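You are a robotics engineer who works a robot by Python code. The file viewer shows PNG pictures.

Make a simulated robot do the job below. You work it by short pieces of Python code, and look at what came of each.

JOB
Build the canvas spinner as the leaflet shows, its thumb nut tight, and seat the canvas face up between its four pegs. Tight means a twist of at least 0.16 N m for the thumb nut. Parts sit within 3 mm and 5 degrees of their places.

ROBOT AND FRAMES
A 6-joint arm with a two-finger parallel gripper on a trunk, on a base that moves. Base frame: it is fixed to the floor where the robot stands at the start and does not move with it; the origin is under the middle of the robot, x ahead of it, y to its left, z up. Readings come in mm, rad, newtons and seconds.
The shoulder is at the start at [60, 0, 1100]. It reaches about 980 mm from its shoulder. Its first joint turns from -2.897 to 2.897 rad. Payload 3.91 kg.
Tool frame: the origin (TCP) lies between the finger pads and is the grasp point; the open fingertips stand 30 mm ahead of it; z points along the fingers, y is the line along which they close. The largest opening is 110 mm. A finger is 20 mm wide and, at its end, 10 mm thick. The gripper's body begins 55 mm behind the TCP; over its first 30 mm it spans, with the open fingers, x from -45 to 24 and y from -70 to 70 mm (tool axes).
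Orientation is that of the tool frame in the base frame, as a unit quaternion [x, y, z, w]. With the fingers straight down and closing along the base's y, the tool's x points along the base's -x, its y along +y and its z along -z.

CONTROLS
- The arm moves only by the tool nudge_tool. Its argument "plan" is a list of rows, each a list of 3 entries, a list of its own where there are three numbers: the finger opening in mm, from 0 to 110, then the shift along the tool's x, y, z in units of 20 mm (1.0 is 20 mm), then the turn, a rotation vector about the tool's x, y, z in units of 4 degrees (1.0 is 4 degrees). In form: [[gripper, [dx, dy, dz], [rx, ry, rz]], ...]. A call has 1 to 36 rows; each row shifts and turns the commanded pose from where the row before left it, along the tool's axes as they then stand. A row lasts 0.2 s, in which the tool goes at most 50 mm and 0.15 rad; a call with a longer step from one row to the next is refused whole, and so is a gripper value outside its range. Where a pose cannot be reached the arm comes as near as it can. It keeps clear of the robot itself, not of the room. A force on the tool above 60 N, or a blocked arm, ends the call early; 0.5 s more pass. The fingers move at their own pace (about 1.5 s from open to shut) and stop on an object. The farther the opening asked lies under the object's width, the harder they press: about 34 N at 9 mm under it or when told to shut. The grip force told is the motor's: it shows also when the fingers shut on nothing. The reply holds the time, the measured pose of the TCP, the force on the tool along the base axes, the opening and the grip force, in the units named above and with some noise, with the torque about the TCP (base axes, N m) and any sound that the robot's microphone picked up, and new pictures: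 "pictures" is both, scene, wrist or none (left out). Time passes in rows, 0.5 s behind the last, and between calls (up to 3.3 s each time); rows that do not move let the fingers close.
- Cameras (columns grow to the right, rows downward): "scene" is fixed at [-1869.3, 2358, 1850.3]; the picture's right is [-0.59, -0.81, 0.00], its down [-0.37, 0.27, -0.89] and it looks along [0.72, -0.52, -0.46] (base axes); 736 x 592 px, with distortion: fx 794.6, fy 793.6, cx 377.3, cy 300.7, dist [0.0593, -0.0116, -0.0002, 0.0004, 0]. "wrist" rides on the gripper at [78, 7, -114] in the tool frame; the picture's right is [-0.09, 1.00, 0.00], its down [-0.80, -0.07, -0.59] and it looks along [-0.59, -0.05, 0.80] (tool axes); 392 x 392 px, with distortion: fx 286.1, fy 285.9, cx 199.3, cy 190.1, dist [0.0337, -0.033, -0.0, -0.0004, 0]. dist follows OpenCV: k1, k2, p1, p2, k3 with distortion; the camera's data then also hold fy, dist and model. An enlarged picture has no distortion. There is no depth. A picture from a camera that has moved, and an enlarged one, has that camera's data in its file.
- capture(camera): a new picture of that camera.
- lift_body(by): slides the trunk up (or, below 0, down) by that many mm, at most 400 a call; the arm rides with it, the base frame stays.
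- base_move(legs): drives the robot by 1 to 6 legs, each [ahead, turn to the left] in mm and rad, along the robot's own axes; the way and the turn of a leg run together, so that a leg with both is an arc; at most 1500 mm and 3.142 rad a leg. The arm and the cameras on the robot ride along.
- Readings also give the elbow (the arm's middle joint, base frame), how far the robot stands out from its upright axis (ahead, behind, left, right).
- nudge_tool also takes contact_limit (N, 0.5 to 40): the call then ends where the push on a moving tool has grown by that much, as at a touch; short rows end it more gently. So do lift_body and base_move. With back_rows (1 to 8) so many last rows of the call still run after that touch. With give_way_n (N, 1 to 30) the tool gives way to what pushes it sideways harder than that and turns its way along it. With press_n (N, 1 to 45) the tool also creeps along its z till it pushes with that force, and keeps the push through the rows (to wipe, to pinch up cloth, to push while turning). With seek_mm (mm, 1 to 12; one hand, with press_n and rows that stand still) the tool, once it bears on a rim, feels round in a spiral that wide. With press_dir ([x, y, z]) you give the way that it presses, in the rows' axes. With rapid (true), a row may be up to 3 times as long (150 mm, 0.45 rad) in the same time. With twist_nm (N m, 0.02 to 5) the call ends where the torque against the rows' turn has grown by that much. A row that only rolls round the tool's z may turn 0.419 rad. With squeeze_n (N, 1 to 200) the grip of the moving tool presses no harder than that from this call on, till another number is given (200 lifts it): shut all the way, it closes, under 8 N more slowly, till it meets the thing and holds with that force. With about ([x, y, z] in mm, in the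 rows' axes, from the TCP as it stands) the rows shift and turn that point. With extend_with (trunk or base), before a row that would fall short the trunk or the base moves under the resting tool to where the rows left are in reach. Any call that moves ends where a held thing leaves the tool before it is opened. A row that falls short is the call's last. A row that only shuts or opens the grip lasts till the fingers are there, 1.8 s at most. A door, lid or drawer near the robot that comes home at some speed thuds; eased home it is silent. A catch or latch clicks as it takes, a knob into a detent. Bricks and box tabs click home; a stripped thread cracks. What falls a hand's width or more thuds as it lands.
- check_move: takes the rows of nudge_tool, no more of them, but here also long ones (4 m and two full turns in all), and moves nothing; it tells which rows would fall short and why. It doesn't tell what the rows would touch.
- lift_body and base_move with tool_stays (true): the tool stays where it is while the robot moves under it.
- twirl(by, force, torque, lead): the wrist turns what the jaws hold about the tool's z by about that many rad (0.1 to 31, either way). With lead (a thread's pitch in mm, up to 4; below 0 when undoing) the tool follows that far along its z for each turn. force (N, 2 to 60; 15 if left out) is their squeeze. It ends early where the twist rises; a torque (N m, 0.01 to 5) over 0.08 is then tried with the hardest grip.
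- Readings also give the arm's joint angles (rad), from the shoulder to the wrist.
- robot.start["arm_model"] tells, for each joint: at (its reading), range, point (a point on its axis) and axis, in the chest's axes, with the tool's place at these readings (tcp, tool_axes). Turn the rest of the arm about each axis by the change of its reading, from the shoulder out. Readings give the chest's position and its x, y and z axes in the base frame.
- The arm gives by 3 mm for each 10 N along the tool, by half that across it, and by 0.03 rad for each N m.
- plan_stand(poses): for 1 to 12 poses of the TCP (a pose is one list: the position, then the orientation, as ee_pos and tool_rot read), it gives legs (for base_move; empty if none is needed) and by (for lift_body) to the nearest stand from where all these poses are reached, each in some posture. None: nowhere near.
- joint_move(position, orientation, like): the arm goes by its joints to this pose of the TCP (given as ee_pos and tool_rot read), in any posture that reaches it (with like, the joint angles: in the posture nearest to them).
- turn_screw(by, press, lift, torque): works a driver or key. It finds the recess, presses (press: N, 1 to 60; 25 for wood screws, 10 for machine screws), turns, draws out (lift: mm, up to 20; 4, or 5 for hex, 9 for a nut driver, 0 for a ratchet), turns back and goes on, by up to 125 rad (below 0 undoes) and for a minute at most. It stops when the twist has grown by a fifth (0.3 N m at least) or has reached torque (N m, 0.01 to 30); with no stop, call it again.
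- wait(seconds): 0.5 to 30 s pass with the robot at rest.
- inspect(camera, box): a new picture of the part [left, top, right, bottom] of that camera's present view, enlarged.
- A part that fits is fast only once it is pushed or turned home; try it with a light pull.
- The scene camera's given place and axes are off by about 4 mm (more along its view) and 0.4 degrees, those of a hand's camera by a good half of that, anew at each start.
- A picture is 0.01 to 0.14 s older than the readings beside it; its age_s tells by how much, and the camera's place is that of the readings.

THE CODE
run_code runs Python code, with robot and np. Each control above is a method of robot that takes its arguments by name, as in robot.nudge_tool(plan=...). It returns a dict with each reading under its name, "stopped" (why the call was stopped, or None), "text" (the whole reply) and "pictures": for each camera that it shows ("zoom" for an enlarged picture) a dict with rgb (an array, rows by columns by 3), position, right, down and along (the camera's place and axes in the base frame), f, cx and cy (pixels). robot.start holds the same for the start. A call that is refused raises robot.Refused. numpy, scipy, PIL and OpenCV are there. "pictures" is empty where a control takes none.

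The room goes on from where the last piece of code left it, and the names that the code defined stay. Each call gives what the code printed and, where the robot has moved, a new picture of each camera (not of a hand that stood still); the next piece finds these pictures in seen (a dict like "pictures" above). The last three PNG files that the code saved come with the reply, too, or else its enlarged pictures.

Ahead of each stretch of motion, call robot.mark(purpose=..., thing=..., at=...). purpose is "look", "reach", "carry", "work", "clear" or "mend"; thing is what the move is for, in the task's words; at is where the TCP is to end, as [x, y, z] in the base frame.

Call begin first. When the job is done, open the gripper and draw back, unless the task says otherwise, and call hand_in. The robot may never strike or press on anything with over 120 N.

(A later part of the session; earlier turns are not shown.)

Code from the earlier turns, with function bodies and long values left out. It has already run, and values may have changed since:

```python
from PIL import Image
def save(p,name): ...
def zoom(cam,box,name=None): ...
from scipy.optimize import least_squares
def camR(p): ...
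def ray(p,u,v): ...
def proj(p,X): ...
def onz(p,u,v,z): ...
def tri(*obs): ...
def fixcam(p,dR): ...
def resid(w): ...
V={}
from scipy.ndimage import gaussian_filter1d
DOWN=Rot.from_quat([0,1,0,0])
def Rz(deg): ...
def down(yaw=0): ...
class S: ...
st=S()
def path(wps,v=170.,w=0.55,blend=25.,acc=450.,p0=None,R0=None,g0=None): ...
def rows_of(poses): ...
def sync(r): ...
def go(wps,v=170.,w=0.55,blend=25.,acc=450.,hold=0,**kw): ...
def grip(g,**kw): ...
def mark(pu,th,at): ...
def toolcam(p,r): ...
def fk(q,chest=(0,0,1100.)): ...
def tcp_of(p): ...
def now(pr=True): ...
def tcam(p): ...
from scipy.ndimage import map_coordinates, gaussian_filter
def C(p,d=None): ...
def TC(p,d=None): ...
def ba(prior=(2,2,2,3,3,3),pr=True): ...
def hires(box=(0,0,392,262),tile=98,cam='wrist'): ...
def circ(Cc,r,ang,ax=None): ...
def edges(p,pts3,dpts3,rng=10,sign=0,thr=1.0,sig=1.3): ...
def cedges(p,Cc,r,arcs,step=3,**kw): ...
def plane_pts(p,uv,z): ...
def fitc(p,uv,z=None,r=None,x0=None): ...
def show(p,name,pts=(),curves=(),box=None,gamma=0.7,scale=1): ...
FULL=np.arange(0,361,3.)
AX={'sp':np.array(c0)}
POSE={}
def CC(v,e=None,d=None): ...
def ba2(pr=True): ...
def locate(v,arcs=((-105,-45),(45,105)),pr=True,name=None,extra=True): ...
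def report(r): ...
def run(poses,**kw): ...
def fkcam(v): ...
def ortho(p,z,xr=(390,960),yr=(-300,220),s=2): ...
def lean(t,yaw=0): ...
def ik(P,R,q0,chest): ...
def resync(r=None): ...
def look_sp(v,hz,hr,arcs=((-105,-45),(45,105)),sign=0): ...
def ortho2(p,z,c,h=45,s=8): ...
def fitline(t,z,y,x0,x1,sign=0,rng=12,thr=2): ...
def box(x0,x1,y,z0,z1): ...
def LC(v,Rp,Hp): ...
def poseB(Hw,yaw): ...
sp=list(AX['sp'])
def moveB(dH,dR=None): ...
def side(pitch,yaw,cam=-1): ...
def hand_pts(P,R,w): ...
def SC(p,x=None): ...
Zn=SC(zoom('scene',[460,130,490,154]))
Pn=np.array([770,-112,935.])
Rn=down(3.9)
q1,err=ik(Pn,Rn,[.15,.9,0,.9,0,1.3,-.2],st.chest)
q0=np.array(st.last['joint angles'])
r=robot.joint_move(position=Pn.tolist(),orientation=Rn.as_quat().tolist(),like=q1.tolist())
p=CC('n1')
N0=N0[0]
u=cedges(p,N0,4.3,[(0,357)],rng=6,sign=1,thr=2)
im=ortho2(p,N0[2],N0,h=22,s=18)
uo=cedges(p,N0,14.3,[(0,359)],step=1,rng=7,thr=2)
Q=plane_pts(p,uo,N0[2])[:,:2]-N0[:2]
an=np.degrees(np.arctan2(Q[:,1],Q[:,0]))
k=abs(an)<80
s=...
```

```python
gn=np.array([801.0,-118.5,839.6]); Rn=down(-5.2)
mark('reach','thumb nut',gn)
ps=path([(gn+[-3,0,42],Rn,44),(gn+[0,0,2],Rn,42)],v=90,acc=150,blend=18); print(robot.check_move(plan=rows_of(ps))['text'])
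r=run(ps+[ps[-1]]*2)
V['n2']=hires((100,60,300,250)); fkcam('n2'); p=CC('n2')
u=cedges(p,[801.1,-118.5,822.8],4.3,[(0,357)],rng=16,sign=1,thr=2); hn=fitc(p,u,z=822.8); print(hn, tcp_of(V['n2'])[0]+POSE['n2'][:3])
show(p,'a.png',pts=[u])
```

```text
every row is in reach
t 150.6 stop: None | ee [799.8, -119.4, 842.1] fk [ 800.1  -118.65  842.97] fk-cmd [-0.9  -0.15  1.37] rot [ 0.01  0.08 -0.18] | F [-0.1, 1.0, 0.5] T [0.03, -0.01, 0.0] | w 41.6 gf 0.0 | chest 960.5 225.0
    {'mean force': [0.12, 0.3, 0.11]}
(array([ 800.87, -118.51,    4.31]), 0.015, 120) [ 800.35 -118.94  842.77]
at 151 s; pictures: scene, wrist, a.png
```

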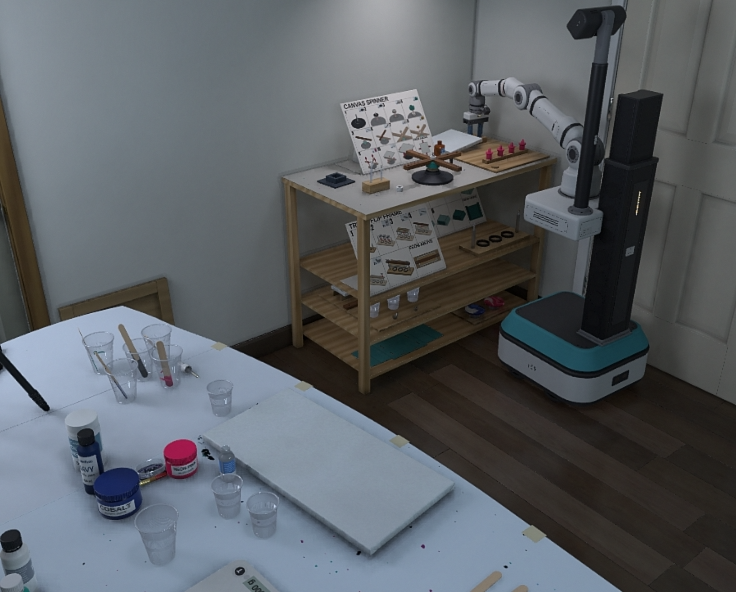

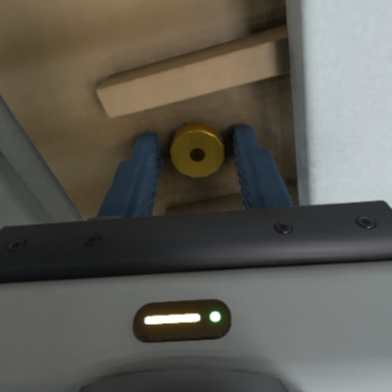

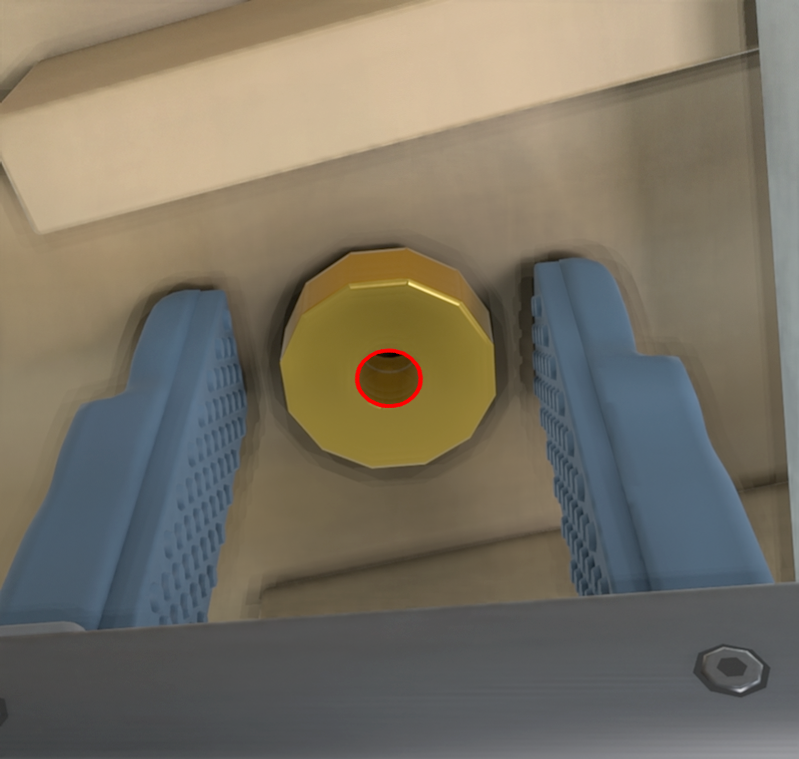

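```python
g2=st.p+[0.4,0.3,-3.0]
run([(g2,st.R,36),(g2,st.R,0)])
V['n3']=hires((100,60,300,250)); fkcam('n3'); t=TC(V['n3']); ztn=tcp_of(V['n3'])[0][2]+POSE['n3'][2]-822.8; print(ztn)
u=cedges(t,[0,0,ztn],4.3,[(0,357)],rng=14,sign=1,thr=2); hn=fitc(t,u,z=ztn); print(hn,fitc(t,u,r=4.31,x0=[0,0,ztn]))
show(t,'b.png',pts=[u])
if 26<st.last['width']<31:
    tg=np.array([sp[0]+hn[0][0],sp[1],945.5])
    mark('carry','thumb nut',[tg[0],tg[1],935])
    ps=path([(g2+[-3,0,42],None,0),([740,-100,935],None,0),([600,110,970],down(-20),0),([525,310,972],down(-30),0),(tg+[0,0,22],down(-30),0),(tg,down(-30),0)],v=160,acc=150,blend=30)
    print(len(ps),robot.check_move(plan=rows_of(ps))['text']); r=run(ps+[ps[-1]]*3)
    V['n4']=hires(); fkcam('n4'); p=CC('n4'); show(p,'a.png',curves=[circ(sp+[z],r_,FULL) for r_,z in ((84.5,810),(3,909),(12,894))])
```

```text
t 151.3 stop: None | ee [802.3, -118.0, 838.7] fk [ 801.08 -117.69  839.57] fk-cmd [-0.32  0.51  0.97] rot [-0.1   0.1  -0.16] | F [1.1, -0.4, 0.9] T [-0.02, 0.04, -0.05] | w 27.7 gf 33.9 | chest 960.6 225.0
16.750449051867008
(array([0.29, 0.02, 4.31]), 0.012, 120) (array([ 0.31,  0.02, 16.72]), 0.012, 120)
27 every row is in reach
t 157.4 stop: None | ee [520.4, 360.1, 944.1] fk [520.8  359.86 944.14] fk-cmd [ 0.14  0.15 -1.36] rot [ 0.13 -0.16 -0.02] | F [0.0, -0.4, -0.9] T [-0.02, 0.01, -0.04] | w 27.7 gf 34.5 | chest 960.5 225.0
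    {'mean force': [0.02, 0.14, -0.9]}
at 157 s; pictures: scene, wrist, b.png, a.png
```

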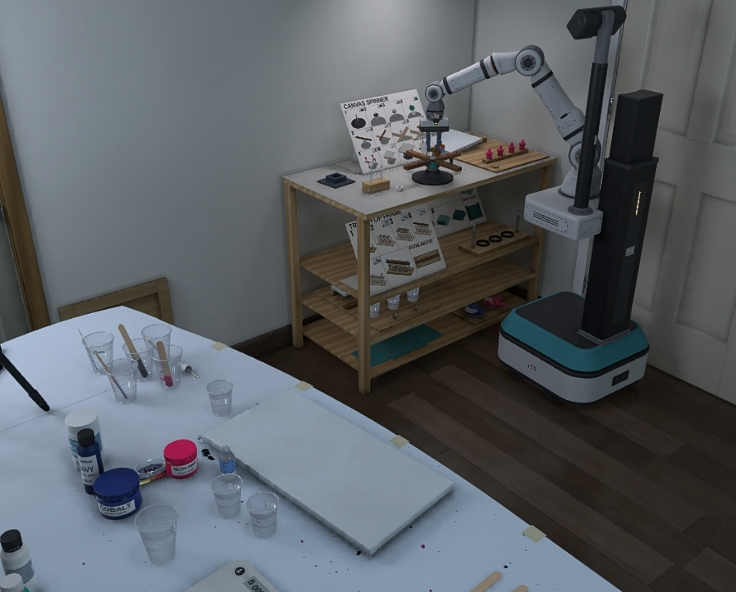

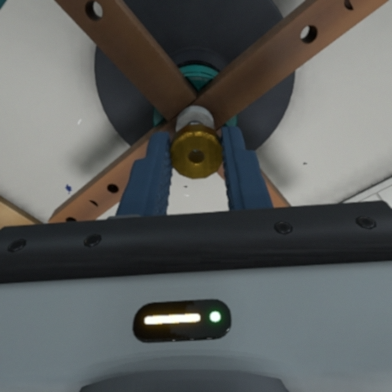

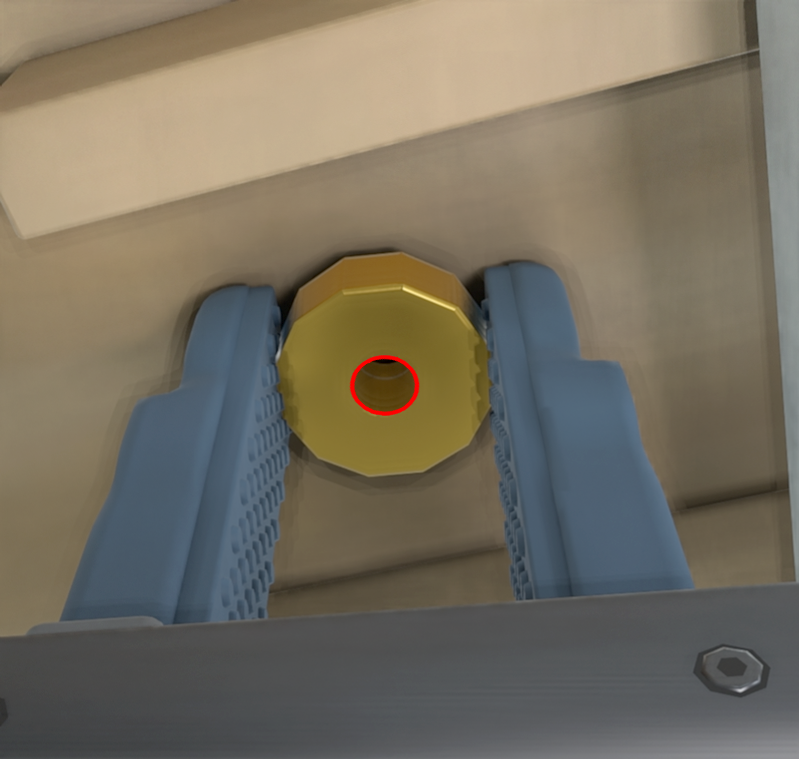

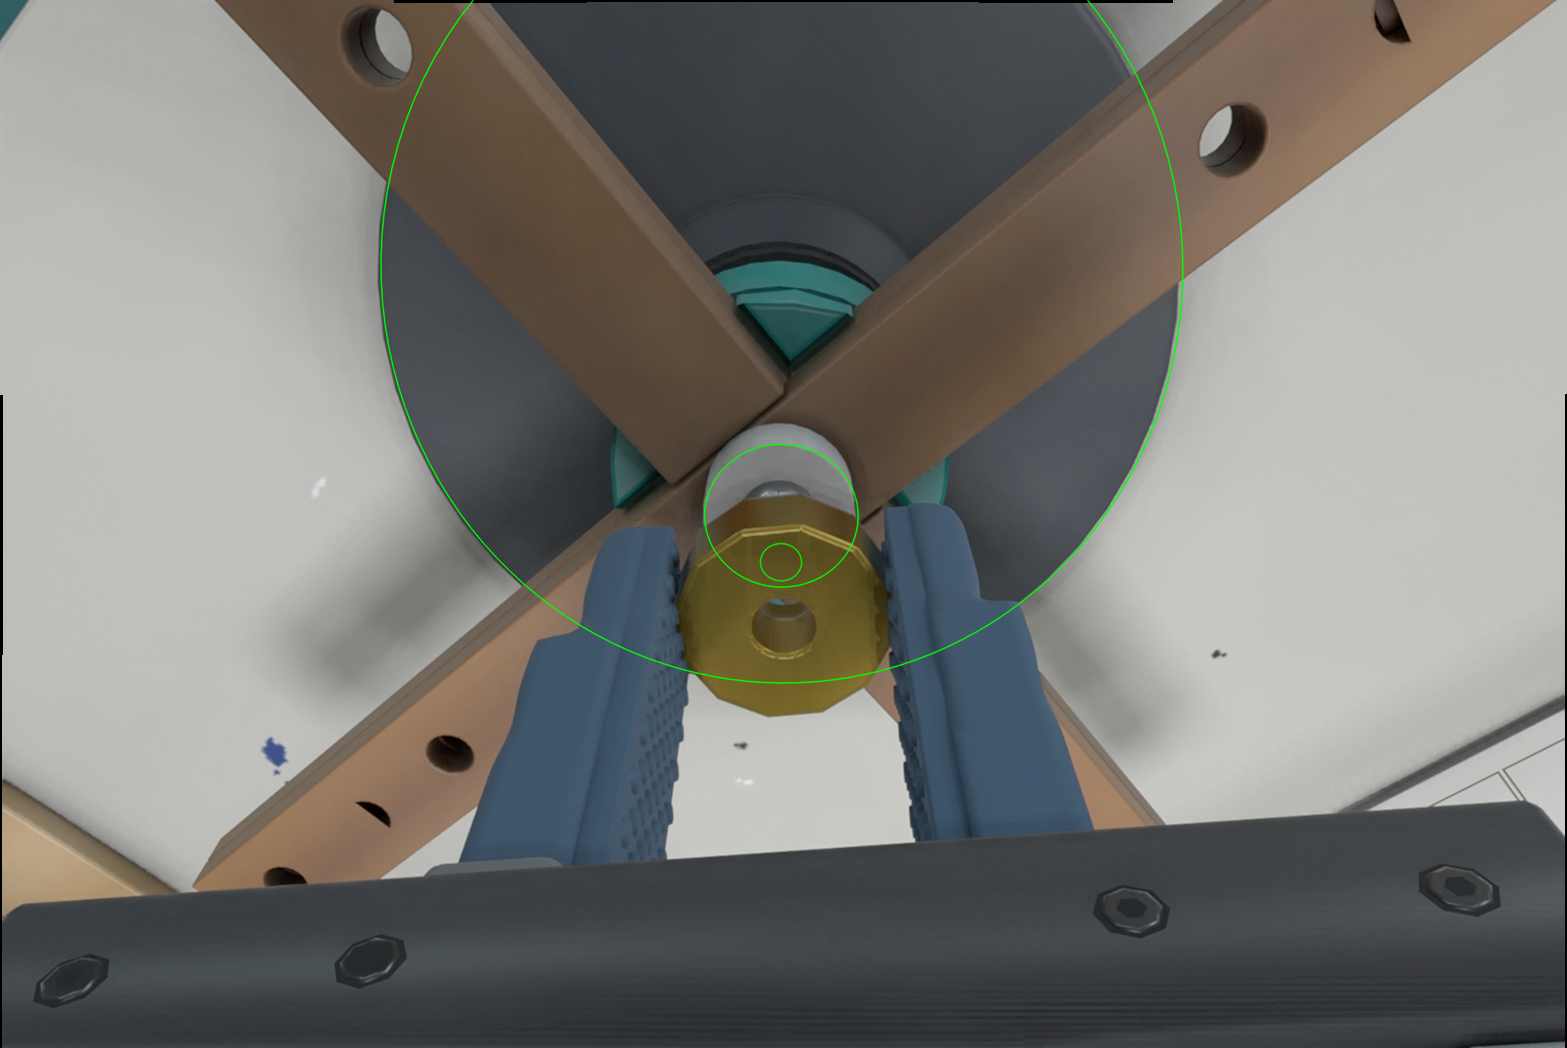

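```python
P,uv=locate('n4',arcs=((-140,-105),(32,62),(205,215)))
t=TC(V['n4']); u=cedges(t,[0.3,0,ztn],4.3,[(0,357)],rng=6,sign=0,thr=2); hn=fitc(t,u,z=ztn); print(hn)
R=tcp_of(V['n4'])[1]; H=P+R.apply([0.3,0.02,ztn]); print('nut top',H,H[:2]-AX['sp'],'tilt',np.degrees((R*down(-30).inv()).as_rotvec()), st.last['joint angles'], st.last["joints allow a turn about the tool's z of"])
p=CC('c8'); zs=np.arange(896,907,.05); prof=[]
for a_ in (-60,-75,-110,-125):
    pts=np.c_[sp[0]+4*np.cos(np.radians(a_))+0*zs,sp[1]+4*np.sin(np.radians(a_))+0*zs,zs]; uv=proj(p,pts); g=map_coordinates(p['rgb'].mean(2),[uv[:,1],uv[:,0]],order=1); g=g-gaussian_filter1d(g,25)
    fr=np.arange(.4,2,.01); A=[abs((g*np.exp(2j*np.pi*f*zs)).sum()) for f in fr]; print(1/fr[np.argmax(A)])
show(CC('n4'),'a.png',box=(1300,0,1500,130),scale=5)
```

```text
vision tcp [521.12 360.59 944.32] corr [-0.34  0.85 -0.41  0.33  0.19  0.03] n 47 med 0.045403563464660124 | minus cmd [ 0.46  0.87 -1.18]
(array([0.29, 0.04, 4.24]), 0.098, 120)
nut top [520.89 360.8  927.57] [0.51 1.09] tilt [ 0.16 -0.06 -0.02] [-0.663, 0.538, 0.0, 1.506, 0.0, 1.094, 1.187] [1.745, -4.189]
1.2499999999999993
1.2345679012345674
1.2345679012345674
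1.2499999999999993
at 157 s; pictures: a.png
```

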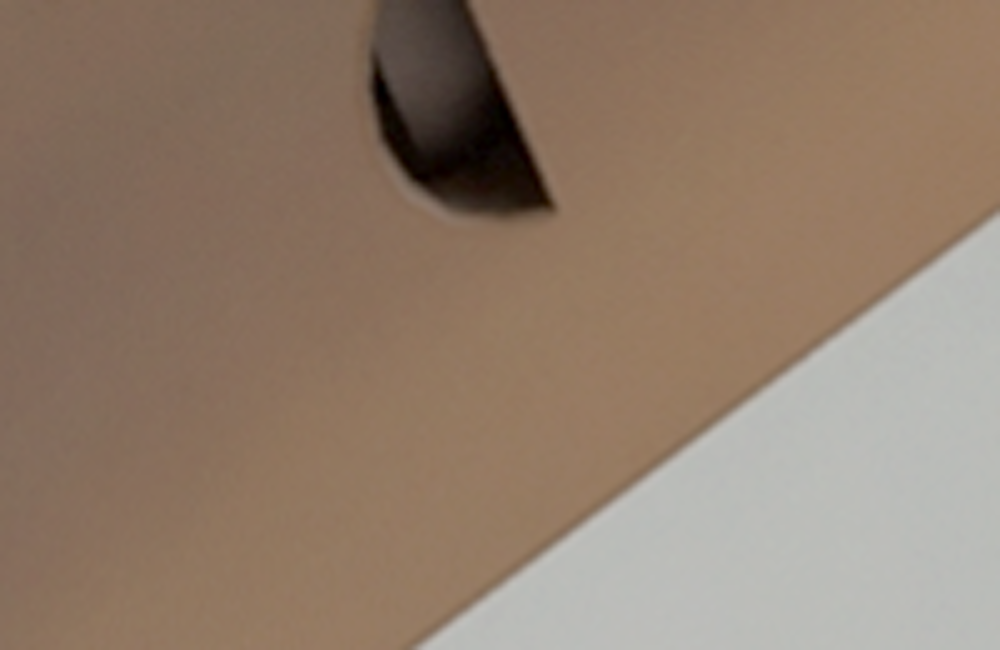

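```python
tg=st.p+[-0.4,-0.8,0]
mark('carry','thumb nut',[tg[0],tg[1],932])
r=go([(tg+[0,0,-1.5],None,0),(tg+[0,0,-16],None,0)],v=9,acc=30,blend=1,contact_limit=4)
V['n5']=hires(); P,uv=locate('n5',arcs=((-140,-105),(32,62))); R=tcp_of(V['n5'])[1]; H=P+R.apply([0.3,0.02,ztn]); print('nut top',H,H[:2]-AX['sp'])
show(CC('n5'),'a.png',box=(560,380,1000,780),scale=2); zoom('scene',[415,135,450,163],'c.png')
```

```text
t 160.0 stop: stopped in row 11: the force on the tool changed by as much as was asked; the commanded pose now lies on the row's line, as far along as the tool got | ee [520.2, 359.7, 931.0] fk [519.87 359.14 929.9 ] fk-cmd [-0.39  0.22  0.  ] rot [ 0.06 -0.07 -0.02] | F [0.3, 0.0, 0.3] T [-0.01, 0.06, 0.05] | w 27.6 gf 34.1 | chest 960.5 225.0
    {'stopped in row 11': "the force on the tool changed by as much as was asked; the commanded pose now lies on the row's line, as far along as the tool got"}
vision tcp [520.34 359.8  931.36] corr [ 0.21  1.35 -0.99  0.4  -0.01  0.08] n 45 med 0.04297537736721324 | minus cmd [0.07 0.89 1.46]
nut top [520.08 360.01 914.61] [-0.3   0.29]
at 160 s; pictures: scene, wrist, a.png, c.png
```

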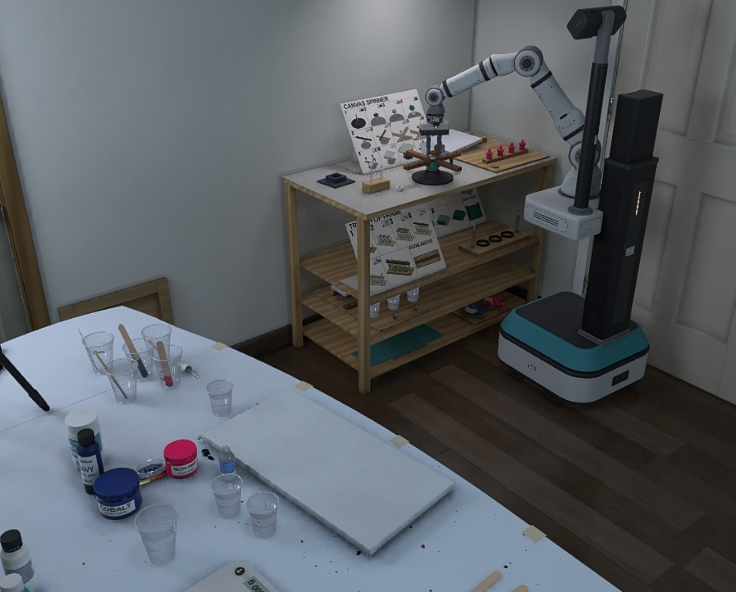

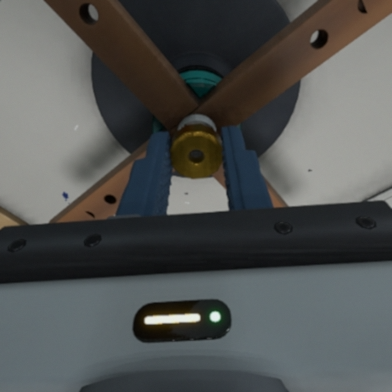

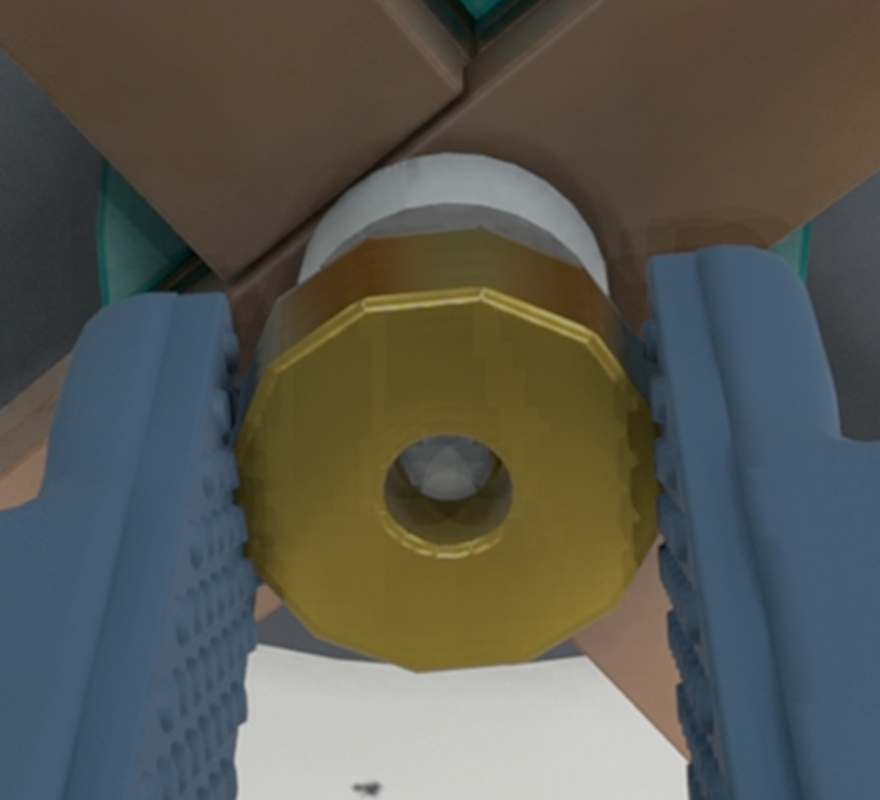

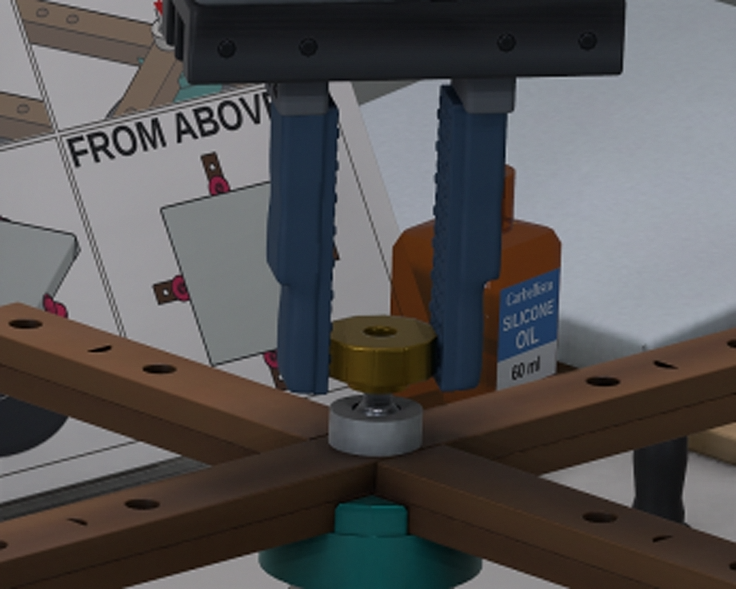

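```python
mark('work','thumb nut',[st.p[0],st.p[1],924])
r=robot.twirl(by=31,force=15,torque=0.24,lead=1.25); st.last=r; print(r['text'])
zoom('scene',[415,135,450,163],'c.png'); V['n6']=hires(); show(V['n6'],'a.png')
```

```text
t: 227.9
ee_pos: [519.7, 358.4, 925.6]
tool_rot: [0.822, 0.57, -0.001, -0.003]
contact_force: [0.3, 0.2, 0.1]
mean force: [-0.3, -0.05, 0.05]
wrist_torque: [0.0, 0.01, 0.02]
width: 44.1
grasp_force: 0.0
joint angles: [-0.661, 0.557, 0.0, 1.529, 0.005, 1.058, 2.59]
elbow: [251.7, 149.7, 1279.7]
trunk travel left (down, up): [-385.0, 225.0]
robot x, y, heading: [3.1, -0.9, 0.002]
stands out: [581.0, 260.0, 456.0, 263.0]
chest position: [0.5, -0.5, 960.5]
chest axes: [[1.0, 0.0, -0.0001], [0.0, 1.0, -0.0001], [0.0001, 0.0001, 1.0]]
fingers rolled: 20.246
strokes: 7
at 228 s; pictures: scene, wrist, c.png, a.png
```

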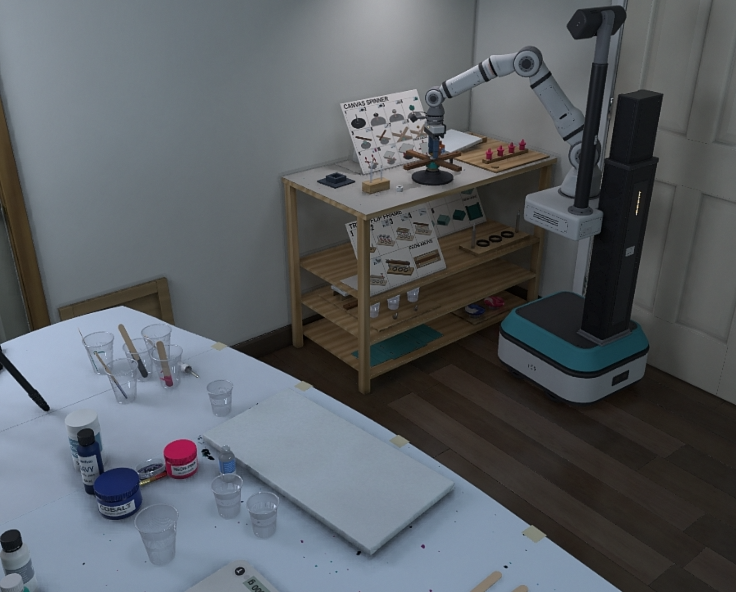

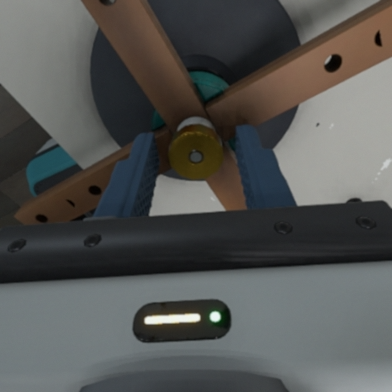

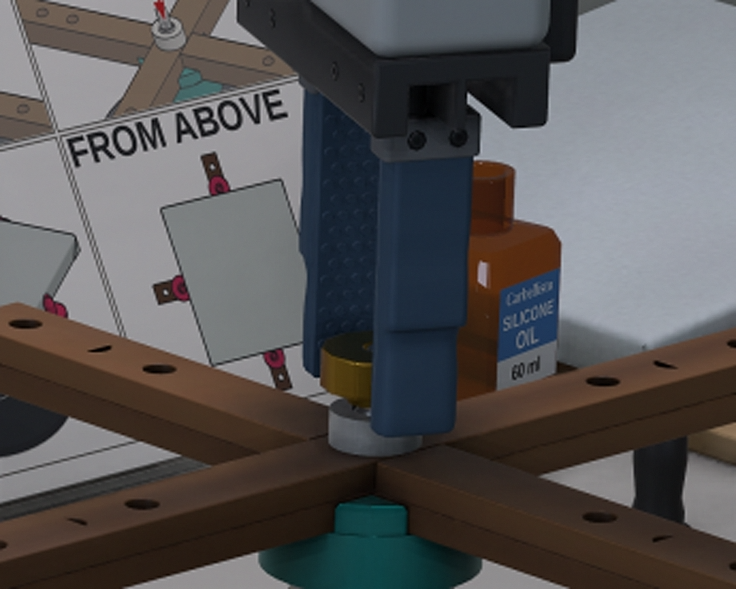

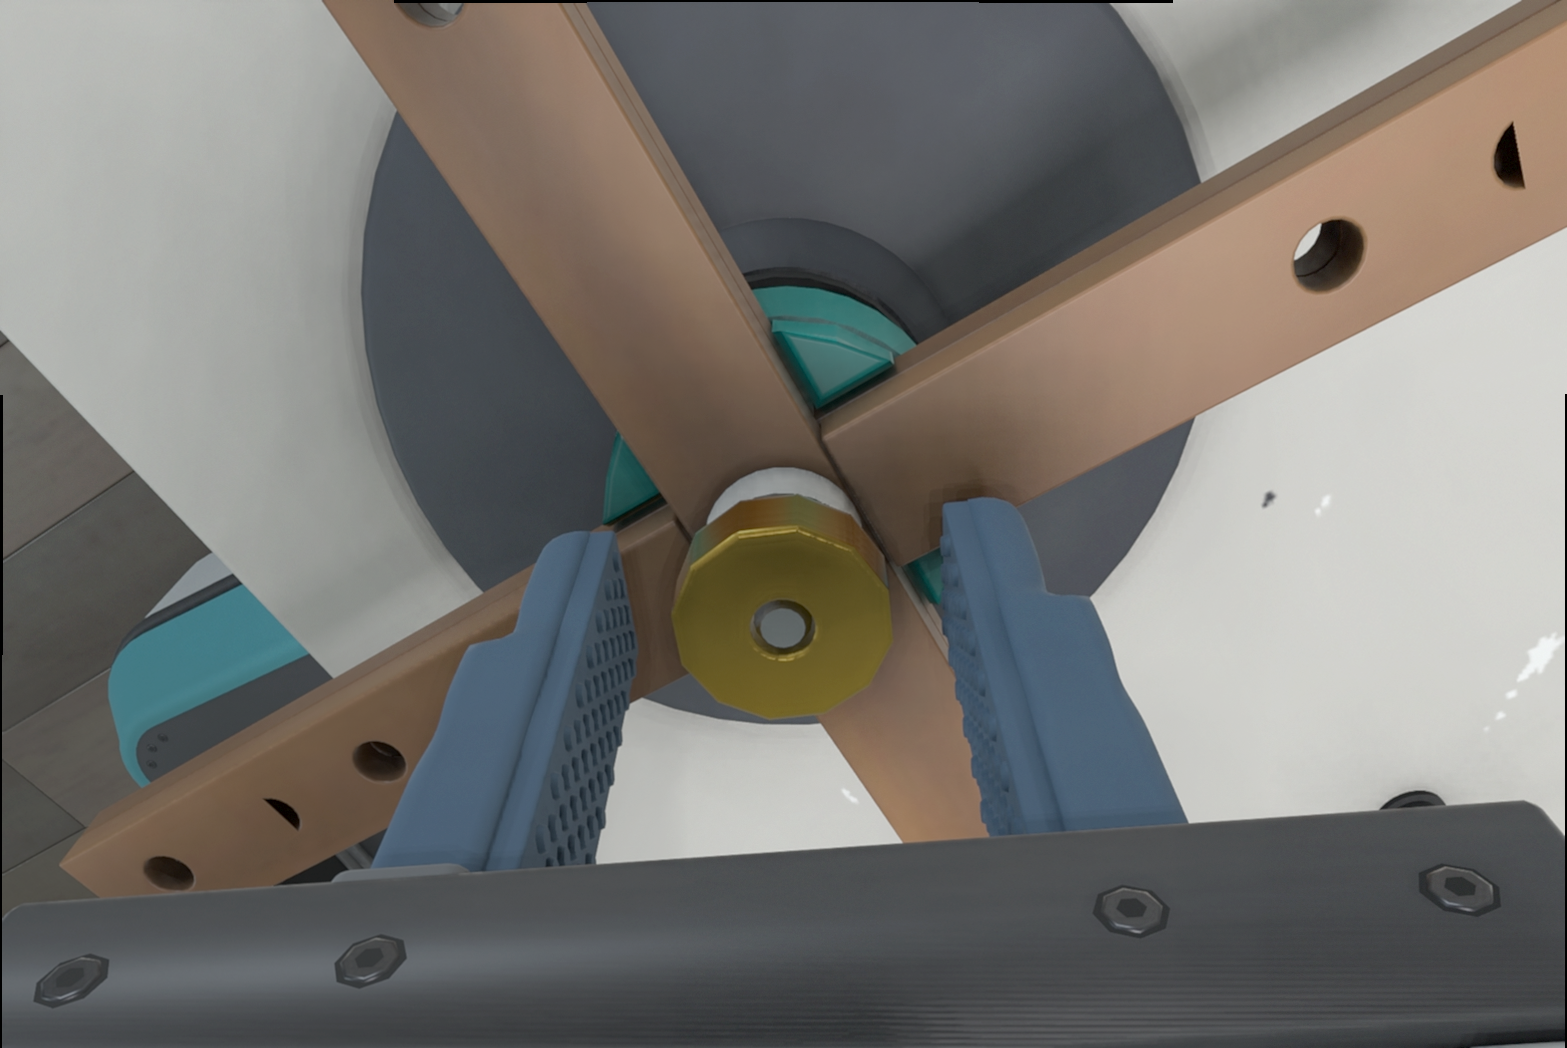

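```python
r=robot.twirl(by=20,force=15,torque=0.24,lead=1.25); st.last=r; print(r['text'])
zoom('scene',[415,135,450,163],'c.png'); V['n7']=hires(); show(V['n7'],'a.png')
```

```text
t: 262.1
ee_pos: [521.1, 359.8, 923.0]
tool_rot: [-0.051, 0.999, 0.0, -0.002]
contact_force: [0.2, -1.1, -0.7]
mean force: [0.04, -0.23, 0.12]
wrist_torque: [0.0, 0.0, 0.0]
width: 43.4
grasp_force: 0.1
joint angles: [-0.663, 0.56, 0.0, 1.529, 0.002, 1.056, 0.559]
elbow: [252.1, 153.4, 1280.1]
trunk travel left (down, up): [-385.0, 225.0]
robot x, y, heading: [3.1, -0.9, 0.002]
stands out: [578.0, 260.0, 418.0, 263.0]
chest position: [0.5, -0.5, 960.5]
chest axes: [[1.0, 0.0, -0.0001], [0.0, 1.0, -0.0001], [0.0001, 0.0001, 1.0]]
fingers rolled: 4.852
strokes: 4
stopped: the twist at the wrist rose to the torque asked for
at 262 s; pictures: scene, wrist, c.png, a.png
```

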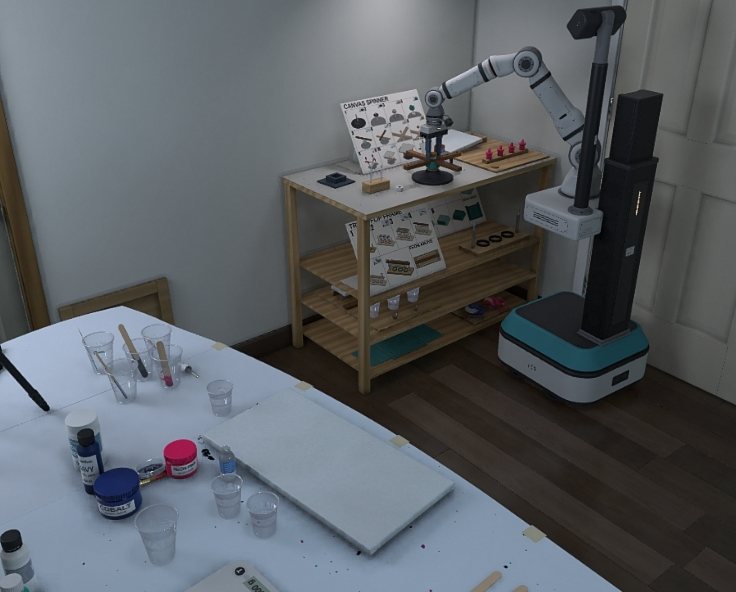

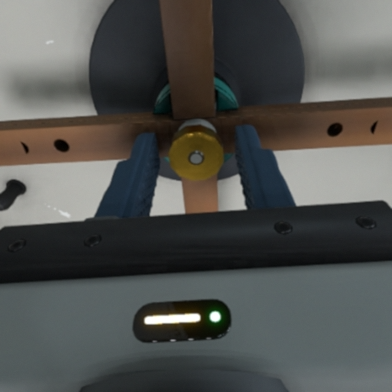

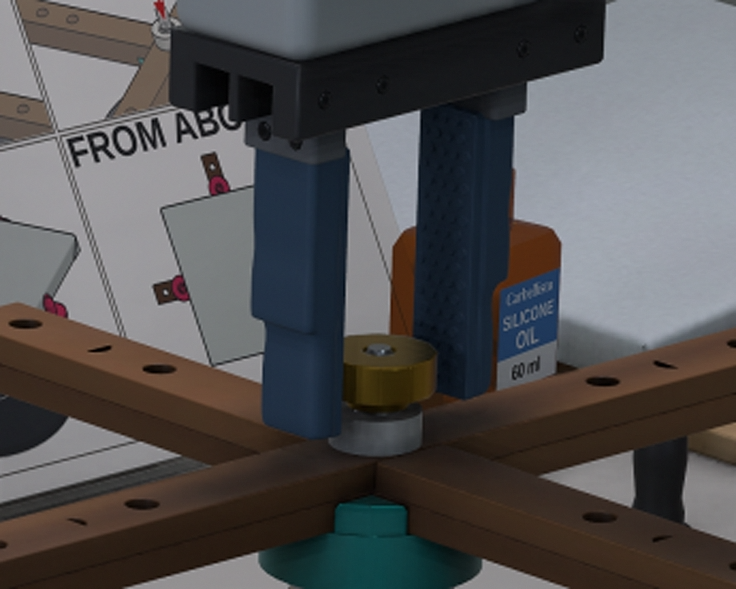

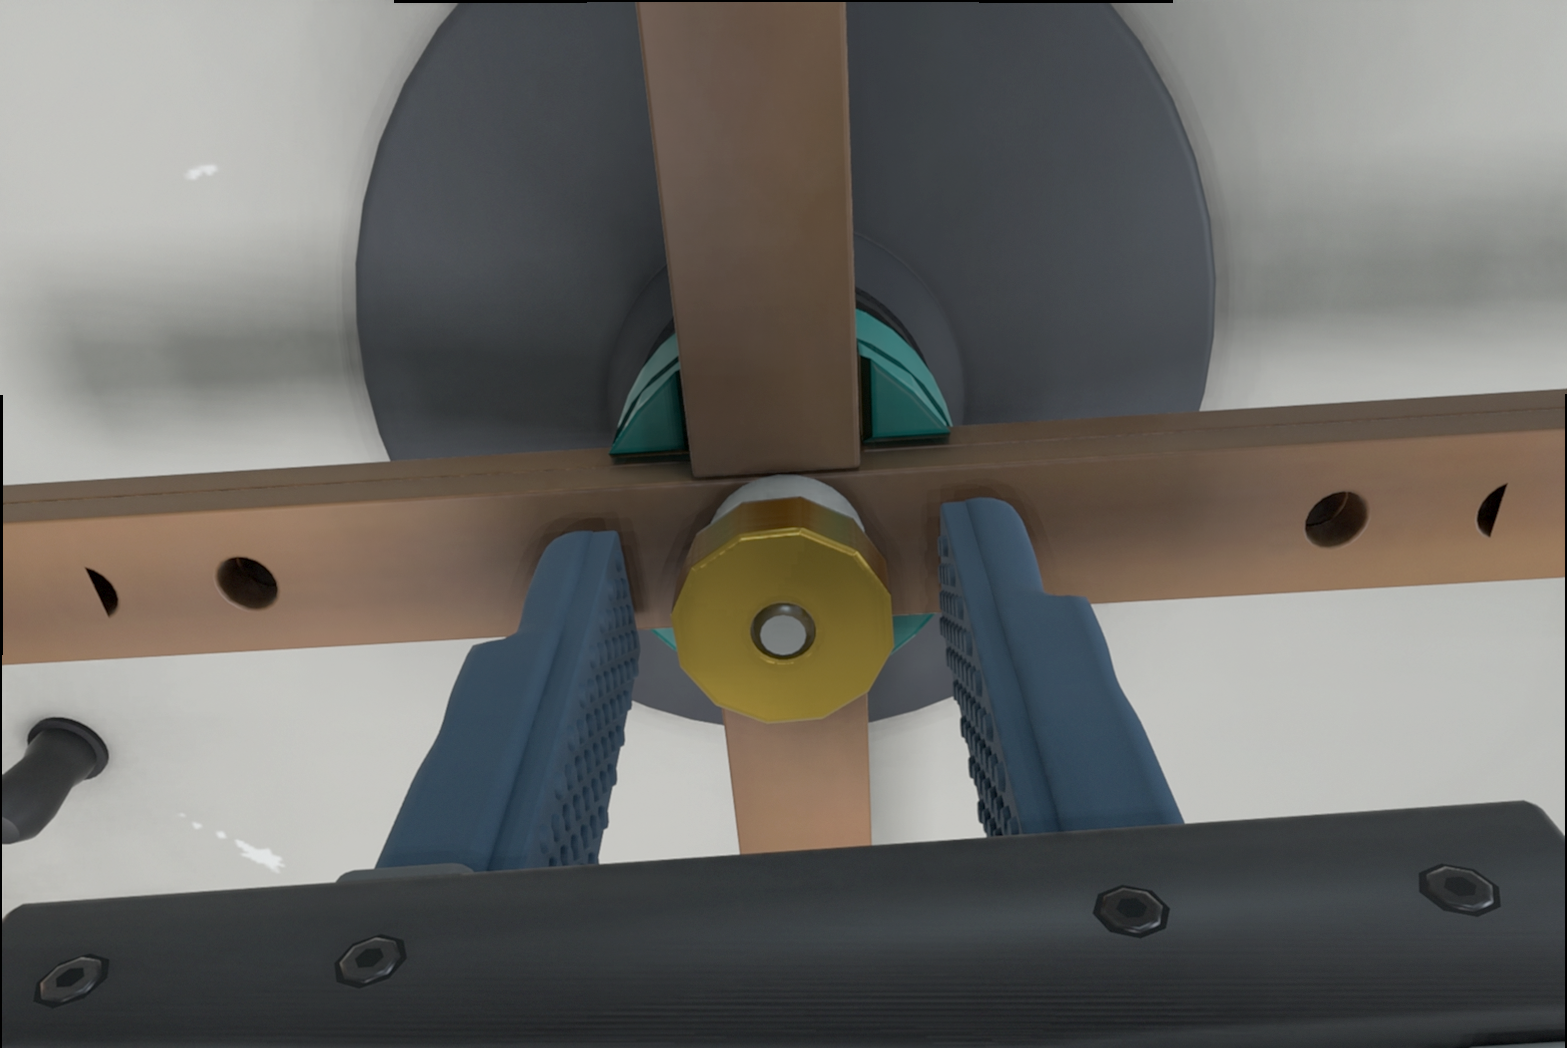

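```python
P,uv=locate('n7',arcs=((-135,-95),(105,135))); p=CC('n7'); resync(); print(st.p,np.degrees((st.R*DOWN.inv()).as_rotvec()))
hh=[fitc(p,cedges(p,onz(p,u_,v_,885),4.5,[(0,357)],rng=7,sign=1,thr=2),z=885)[0] for u_,v_ in ((247,583),(1336,519))]; d_=hh[1][:2]-hh[0][:2]; print(hh,np.linalg.norm(d_)/2,np.degrees(np.arctan2(d_[1],d_[0])))
for s_,a_ in ((1,(225,320)),(-1,(50,140))):
    c_=np.r_[AX['sp']+s_*106.5*d_/np.linalg.norm(d_),885]; f_=fitc(p,cedges(p,c_,4.5,[(a_[0],a_[1])],rng=7,sign=1,thr=2),z=885,r=4.5,x0=c_); print(f_,np.linalg.norm(f_[0][:2]-(hh[0][:2]+hh[1][:2])/2))
ph=CC('h1'); ps1=CC('s1')
for z in (850,852,854):
    print(z,fitc(ph,cedges(ph,[533.3,-25.3,852],16,[(-110,60)],rng=30,sign=-1,thr=3),z=z), fitc(ps1,cedges(ps1,[528.8,44.6,852],16,[(-70,70)],rng=8,sign=0,thr=3),z=z))
print('tip top',[fitc(ph,cedges(ph,[533.3,-25.3,869.3],3,[(0,357)],rng=14,sign=-1,thr=2),z=z)[0] for z in (868,870)])
Zp=SC(zoom('scene',[478,138,508,168])); 
show(Zp,'a.png',curves=[circ([528.8,44.6,z],r_,FULL) for r_,z in ((16,852),(3,870),(12,824),(6,861))],scale=1.4)
```

```text
vision tcp [520.72 359.75 923.79] corr [ 0.94 -0.03 -0.01 -0.03 -0.24 -0.  ] n 48 med 0.04277418880390371 | minus cmd [ 0.46  0.84 -6.11]
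[520.25 359.74 923.39] [-0.01  0.25  5.89]
[array([526.68, 278.73,   4.48]), array([514.02, 440.24,   4.45])] 81.0027401978435 94.48364978422339
(array([512.01, 465.  ,   5.28]), 0.016, 32) 105.8389633509031
(array([528.59, 254.02,   4.94]), 0.008, 31) 105.78246540102894
850 (array([533.19, -24.93,  16.23]), 0.023, 38) (array([529.43,  44.38,  16.03]), 0.032, 47)
852 (array([533.13, -25.83,  15.94]), 0.023, 38) (array([528.55,  44.6 ,  15.93]), 0.032, 47)
854 (array([533.07, -26.73,  15.65]), 0.022, 38) (array([527.68,  44.82,  15.84]), 0.032, 47)
tip top [array([533.24, -25.35,   3.  ]), array([533.17, -26.42,   2.94])]
at 262 s; pictures: a.png
```

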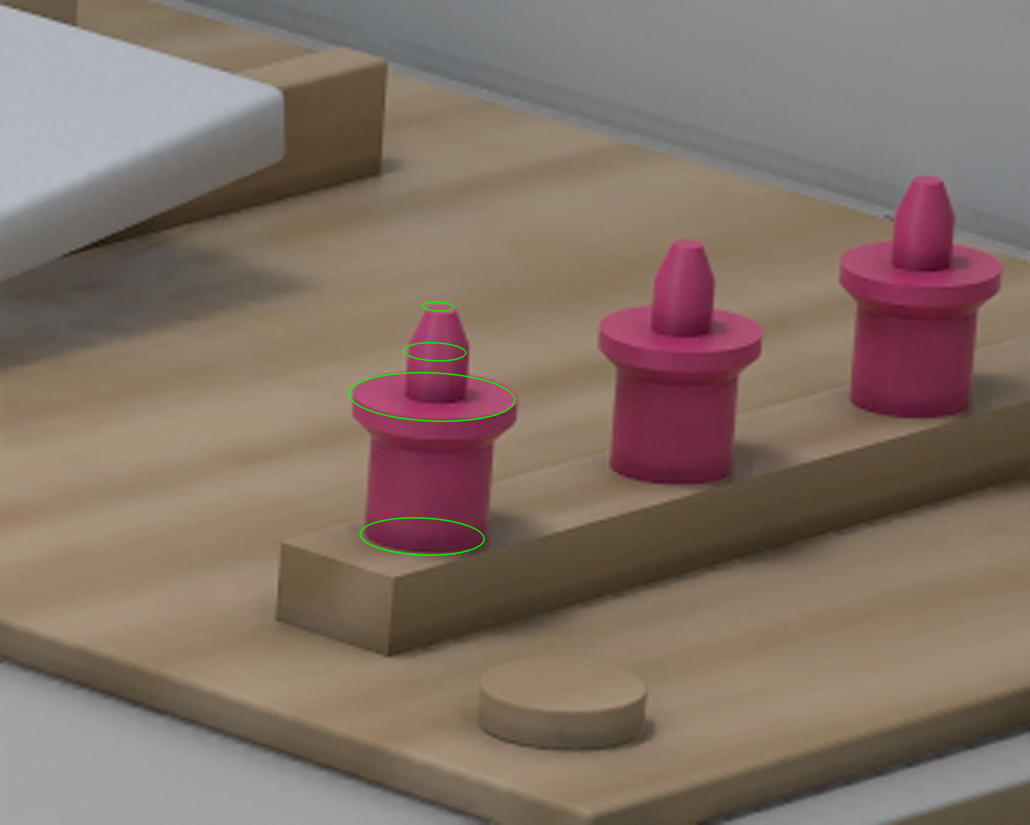

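```python
pegs0=np.array([[528.7,44.55],[533.15,-25.6],[537.7,-95.3],[542.2,-165.1]]); YW=4.5; Rp=down(YW)
def peg_view(v,c0):
    V[v]=hires((100,40,300,250)); fkcam(v); p=CC(v)
    u=cedges(p,[c0[0],c0[1],851.7],16,[(-40,40),(150,215)],rng=16,sign=0,thr=3); f=fitc(p,u,z=851.7)
    ut=cedges(p,[f[0][0],f[0][1],868.7],3,[(0,357)],rng=6,sign=0,thr=1.5); ft=fitc(p,ut,z=868.7)
    P=tcp_of(V[v])[0]+POSE[v][:3]; print('flange',f,'tip',ft[0],'tcp',P); show(p,'a.png',pts=[u,ut]); return f[0][:2]-P[:2],P[2]
gp=np.r_[pegs0[0],882.7]
mark('clear','thumb nut',st.p+[0,0,45])
ps=path([(st.p+[0,0,42],None,40),([523,300,972],Rp,28),(gp+[0,25,70],Rp,26),(gp+[0,0,40],Rp,26),(gp+[0,0,2.5],Rp,26)],blend=28,acc=200)
mark('reach','peg',gp); r=run(ps+[ps[-1]]*2)
e,z=peg_view('p1a',pegs0[0]); print(e,z); zoom('scene',[410,135,455,171],'c.png')
```

```text
t 266.0 stop: None | ee [529.3, 45.6, 884.5] fk [529.11  44.88 885.45] fk-cmd [0.41 0.33 0.25] rot [-0.09  0.07  0.4 ] | F [-0.5, -0.6, 0.1] T [-0.02, -0.05, -0.01] | w 26.5 gf 0.1 | chest 960.5 225.0
    {'mean force': [0.22, 0.13, -0.5]}
flange (array([527.94,  44.64,  15.83]), 0.027, 49) tip [527.94  44.64   2.97] tcp [529.48  45.04 885.61]
[-1.54 -0.4 ] 885.6144241512441
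at 266 s; pictures: scene, wrist, a.png, c.png
```

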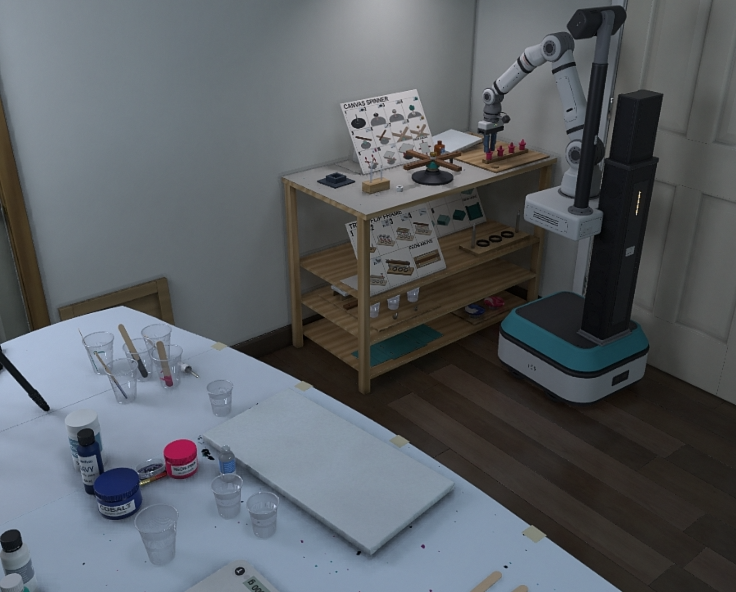

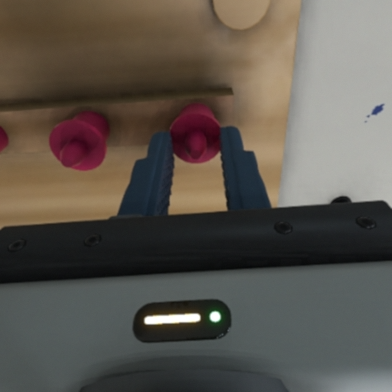

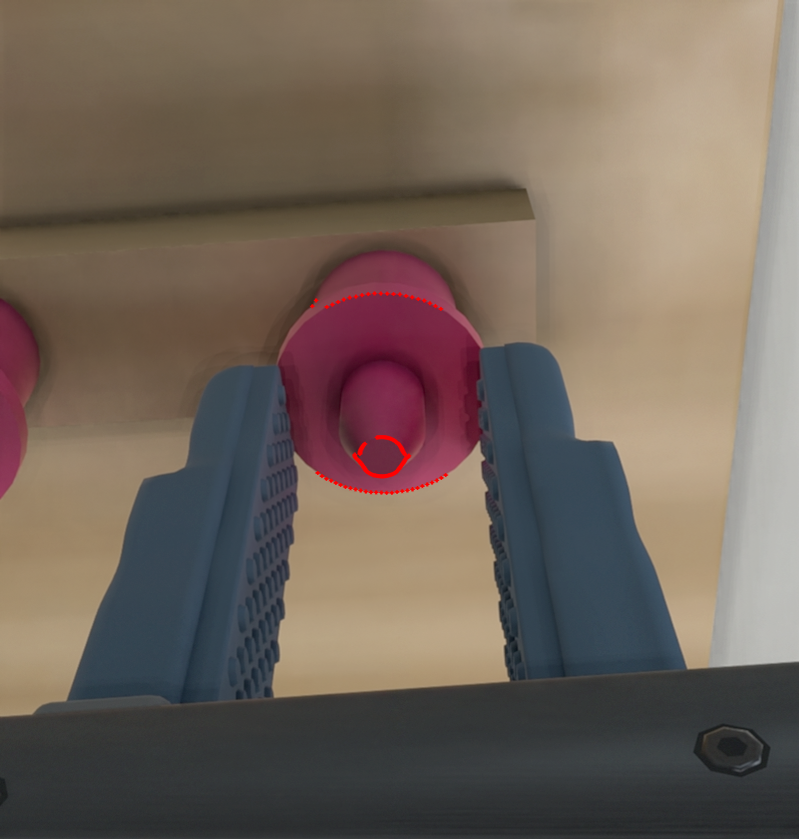

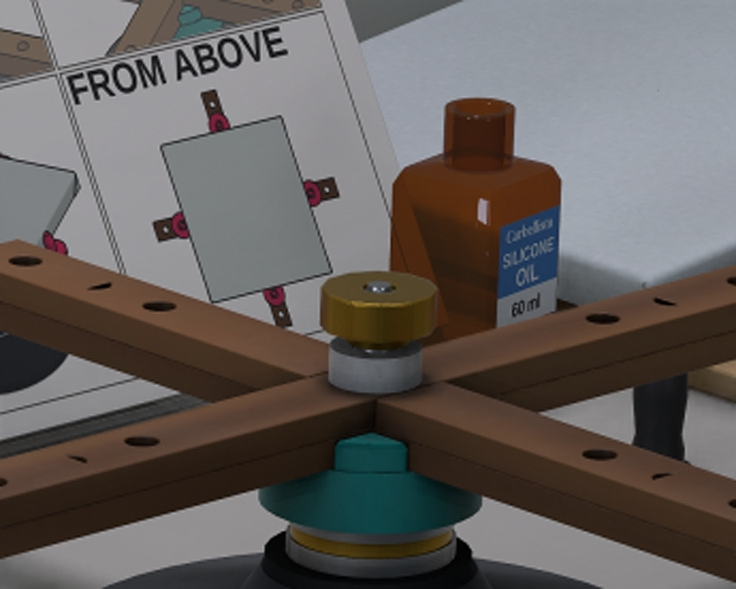

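```python
show(SC(zoom('scene',[424,148,442,163])),'b.png',gamma=.55,scale=1.2)
st.R=Rz(0.25)*st.R
g2=st.p+[.85*e[0],.85*e[1],882.8-z]
run([(g2,Rp,20),(g2,Rp,0)])
mark('carry','peg',[626.5,368,944])
r=go([(g2+[0,0,26],None,0)],v=25,acc=60,contact_limit=25,hold=1)
V['p1b']=hires((100,40,300,250)); t=TC(V['p1b'])
def peg_in_hand(v,zf=31.0):
    t=TC(V[v]); u=cedges(t,[0,0,zf],16,[(-35,35),(155,205)],rng=10,sign=0,thr=3); f=fitc(t,u,z=zf); f2=fitc(t,u,r=15.9,x0=[0,0,zf])
    ut=cedges(t,[f[0][0],f[0][1],zf-17],3,[(0,357)],rng=6,sign=0,thr=1.5); ft=fitc(t,ut,z=zf-17); print('in hand: flange',f[0],f2[0],'tip',ft[0]); return f[0],ft[0],[u,ut]
f,ft,us=peg_in_hand('p1b'); show(t,'a.png',pts=us); Zp=SC(zoom('scene',[474,128,509,166],'c.png'))
```

```text
t 266.9 stop: None | ee [528.2, 44.2, 884.0] fk [528.16  43.84 883.22] fk-cmd [ 0.77 -0.37  0.84] rot [-0.08  0.02 -0.23] | F [0.7, 1.1, 0.9] T [0.05, 0.0, -0.03] | w 10.7 gf 33.7 | chest 960.6 225.0
t 268.9 stop: None | ee [530.3, 44.7, 908.6] fk [528.47  43.86 907.93] fk-cmd [ 1.08 -0.36 -0.46] rot [-0.1   0.13 -0.24] | F [0.9, 0.1, -0.7] T [0.0, 0.01, 0.02] | w 10.7 gf 33.9 | chest 960.5 225.0
in hand: flange [ 0.39 -0.03 15.83] [ 0.04 -0.06 31.68] tip [ 0.46 -0.04  2.97]
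at 269 s; pictures: scene, wrist, b.png, a.png, c.png
```

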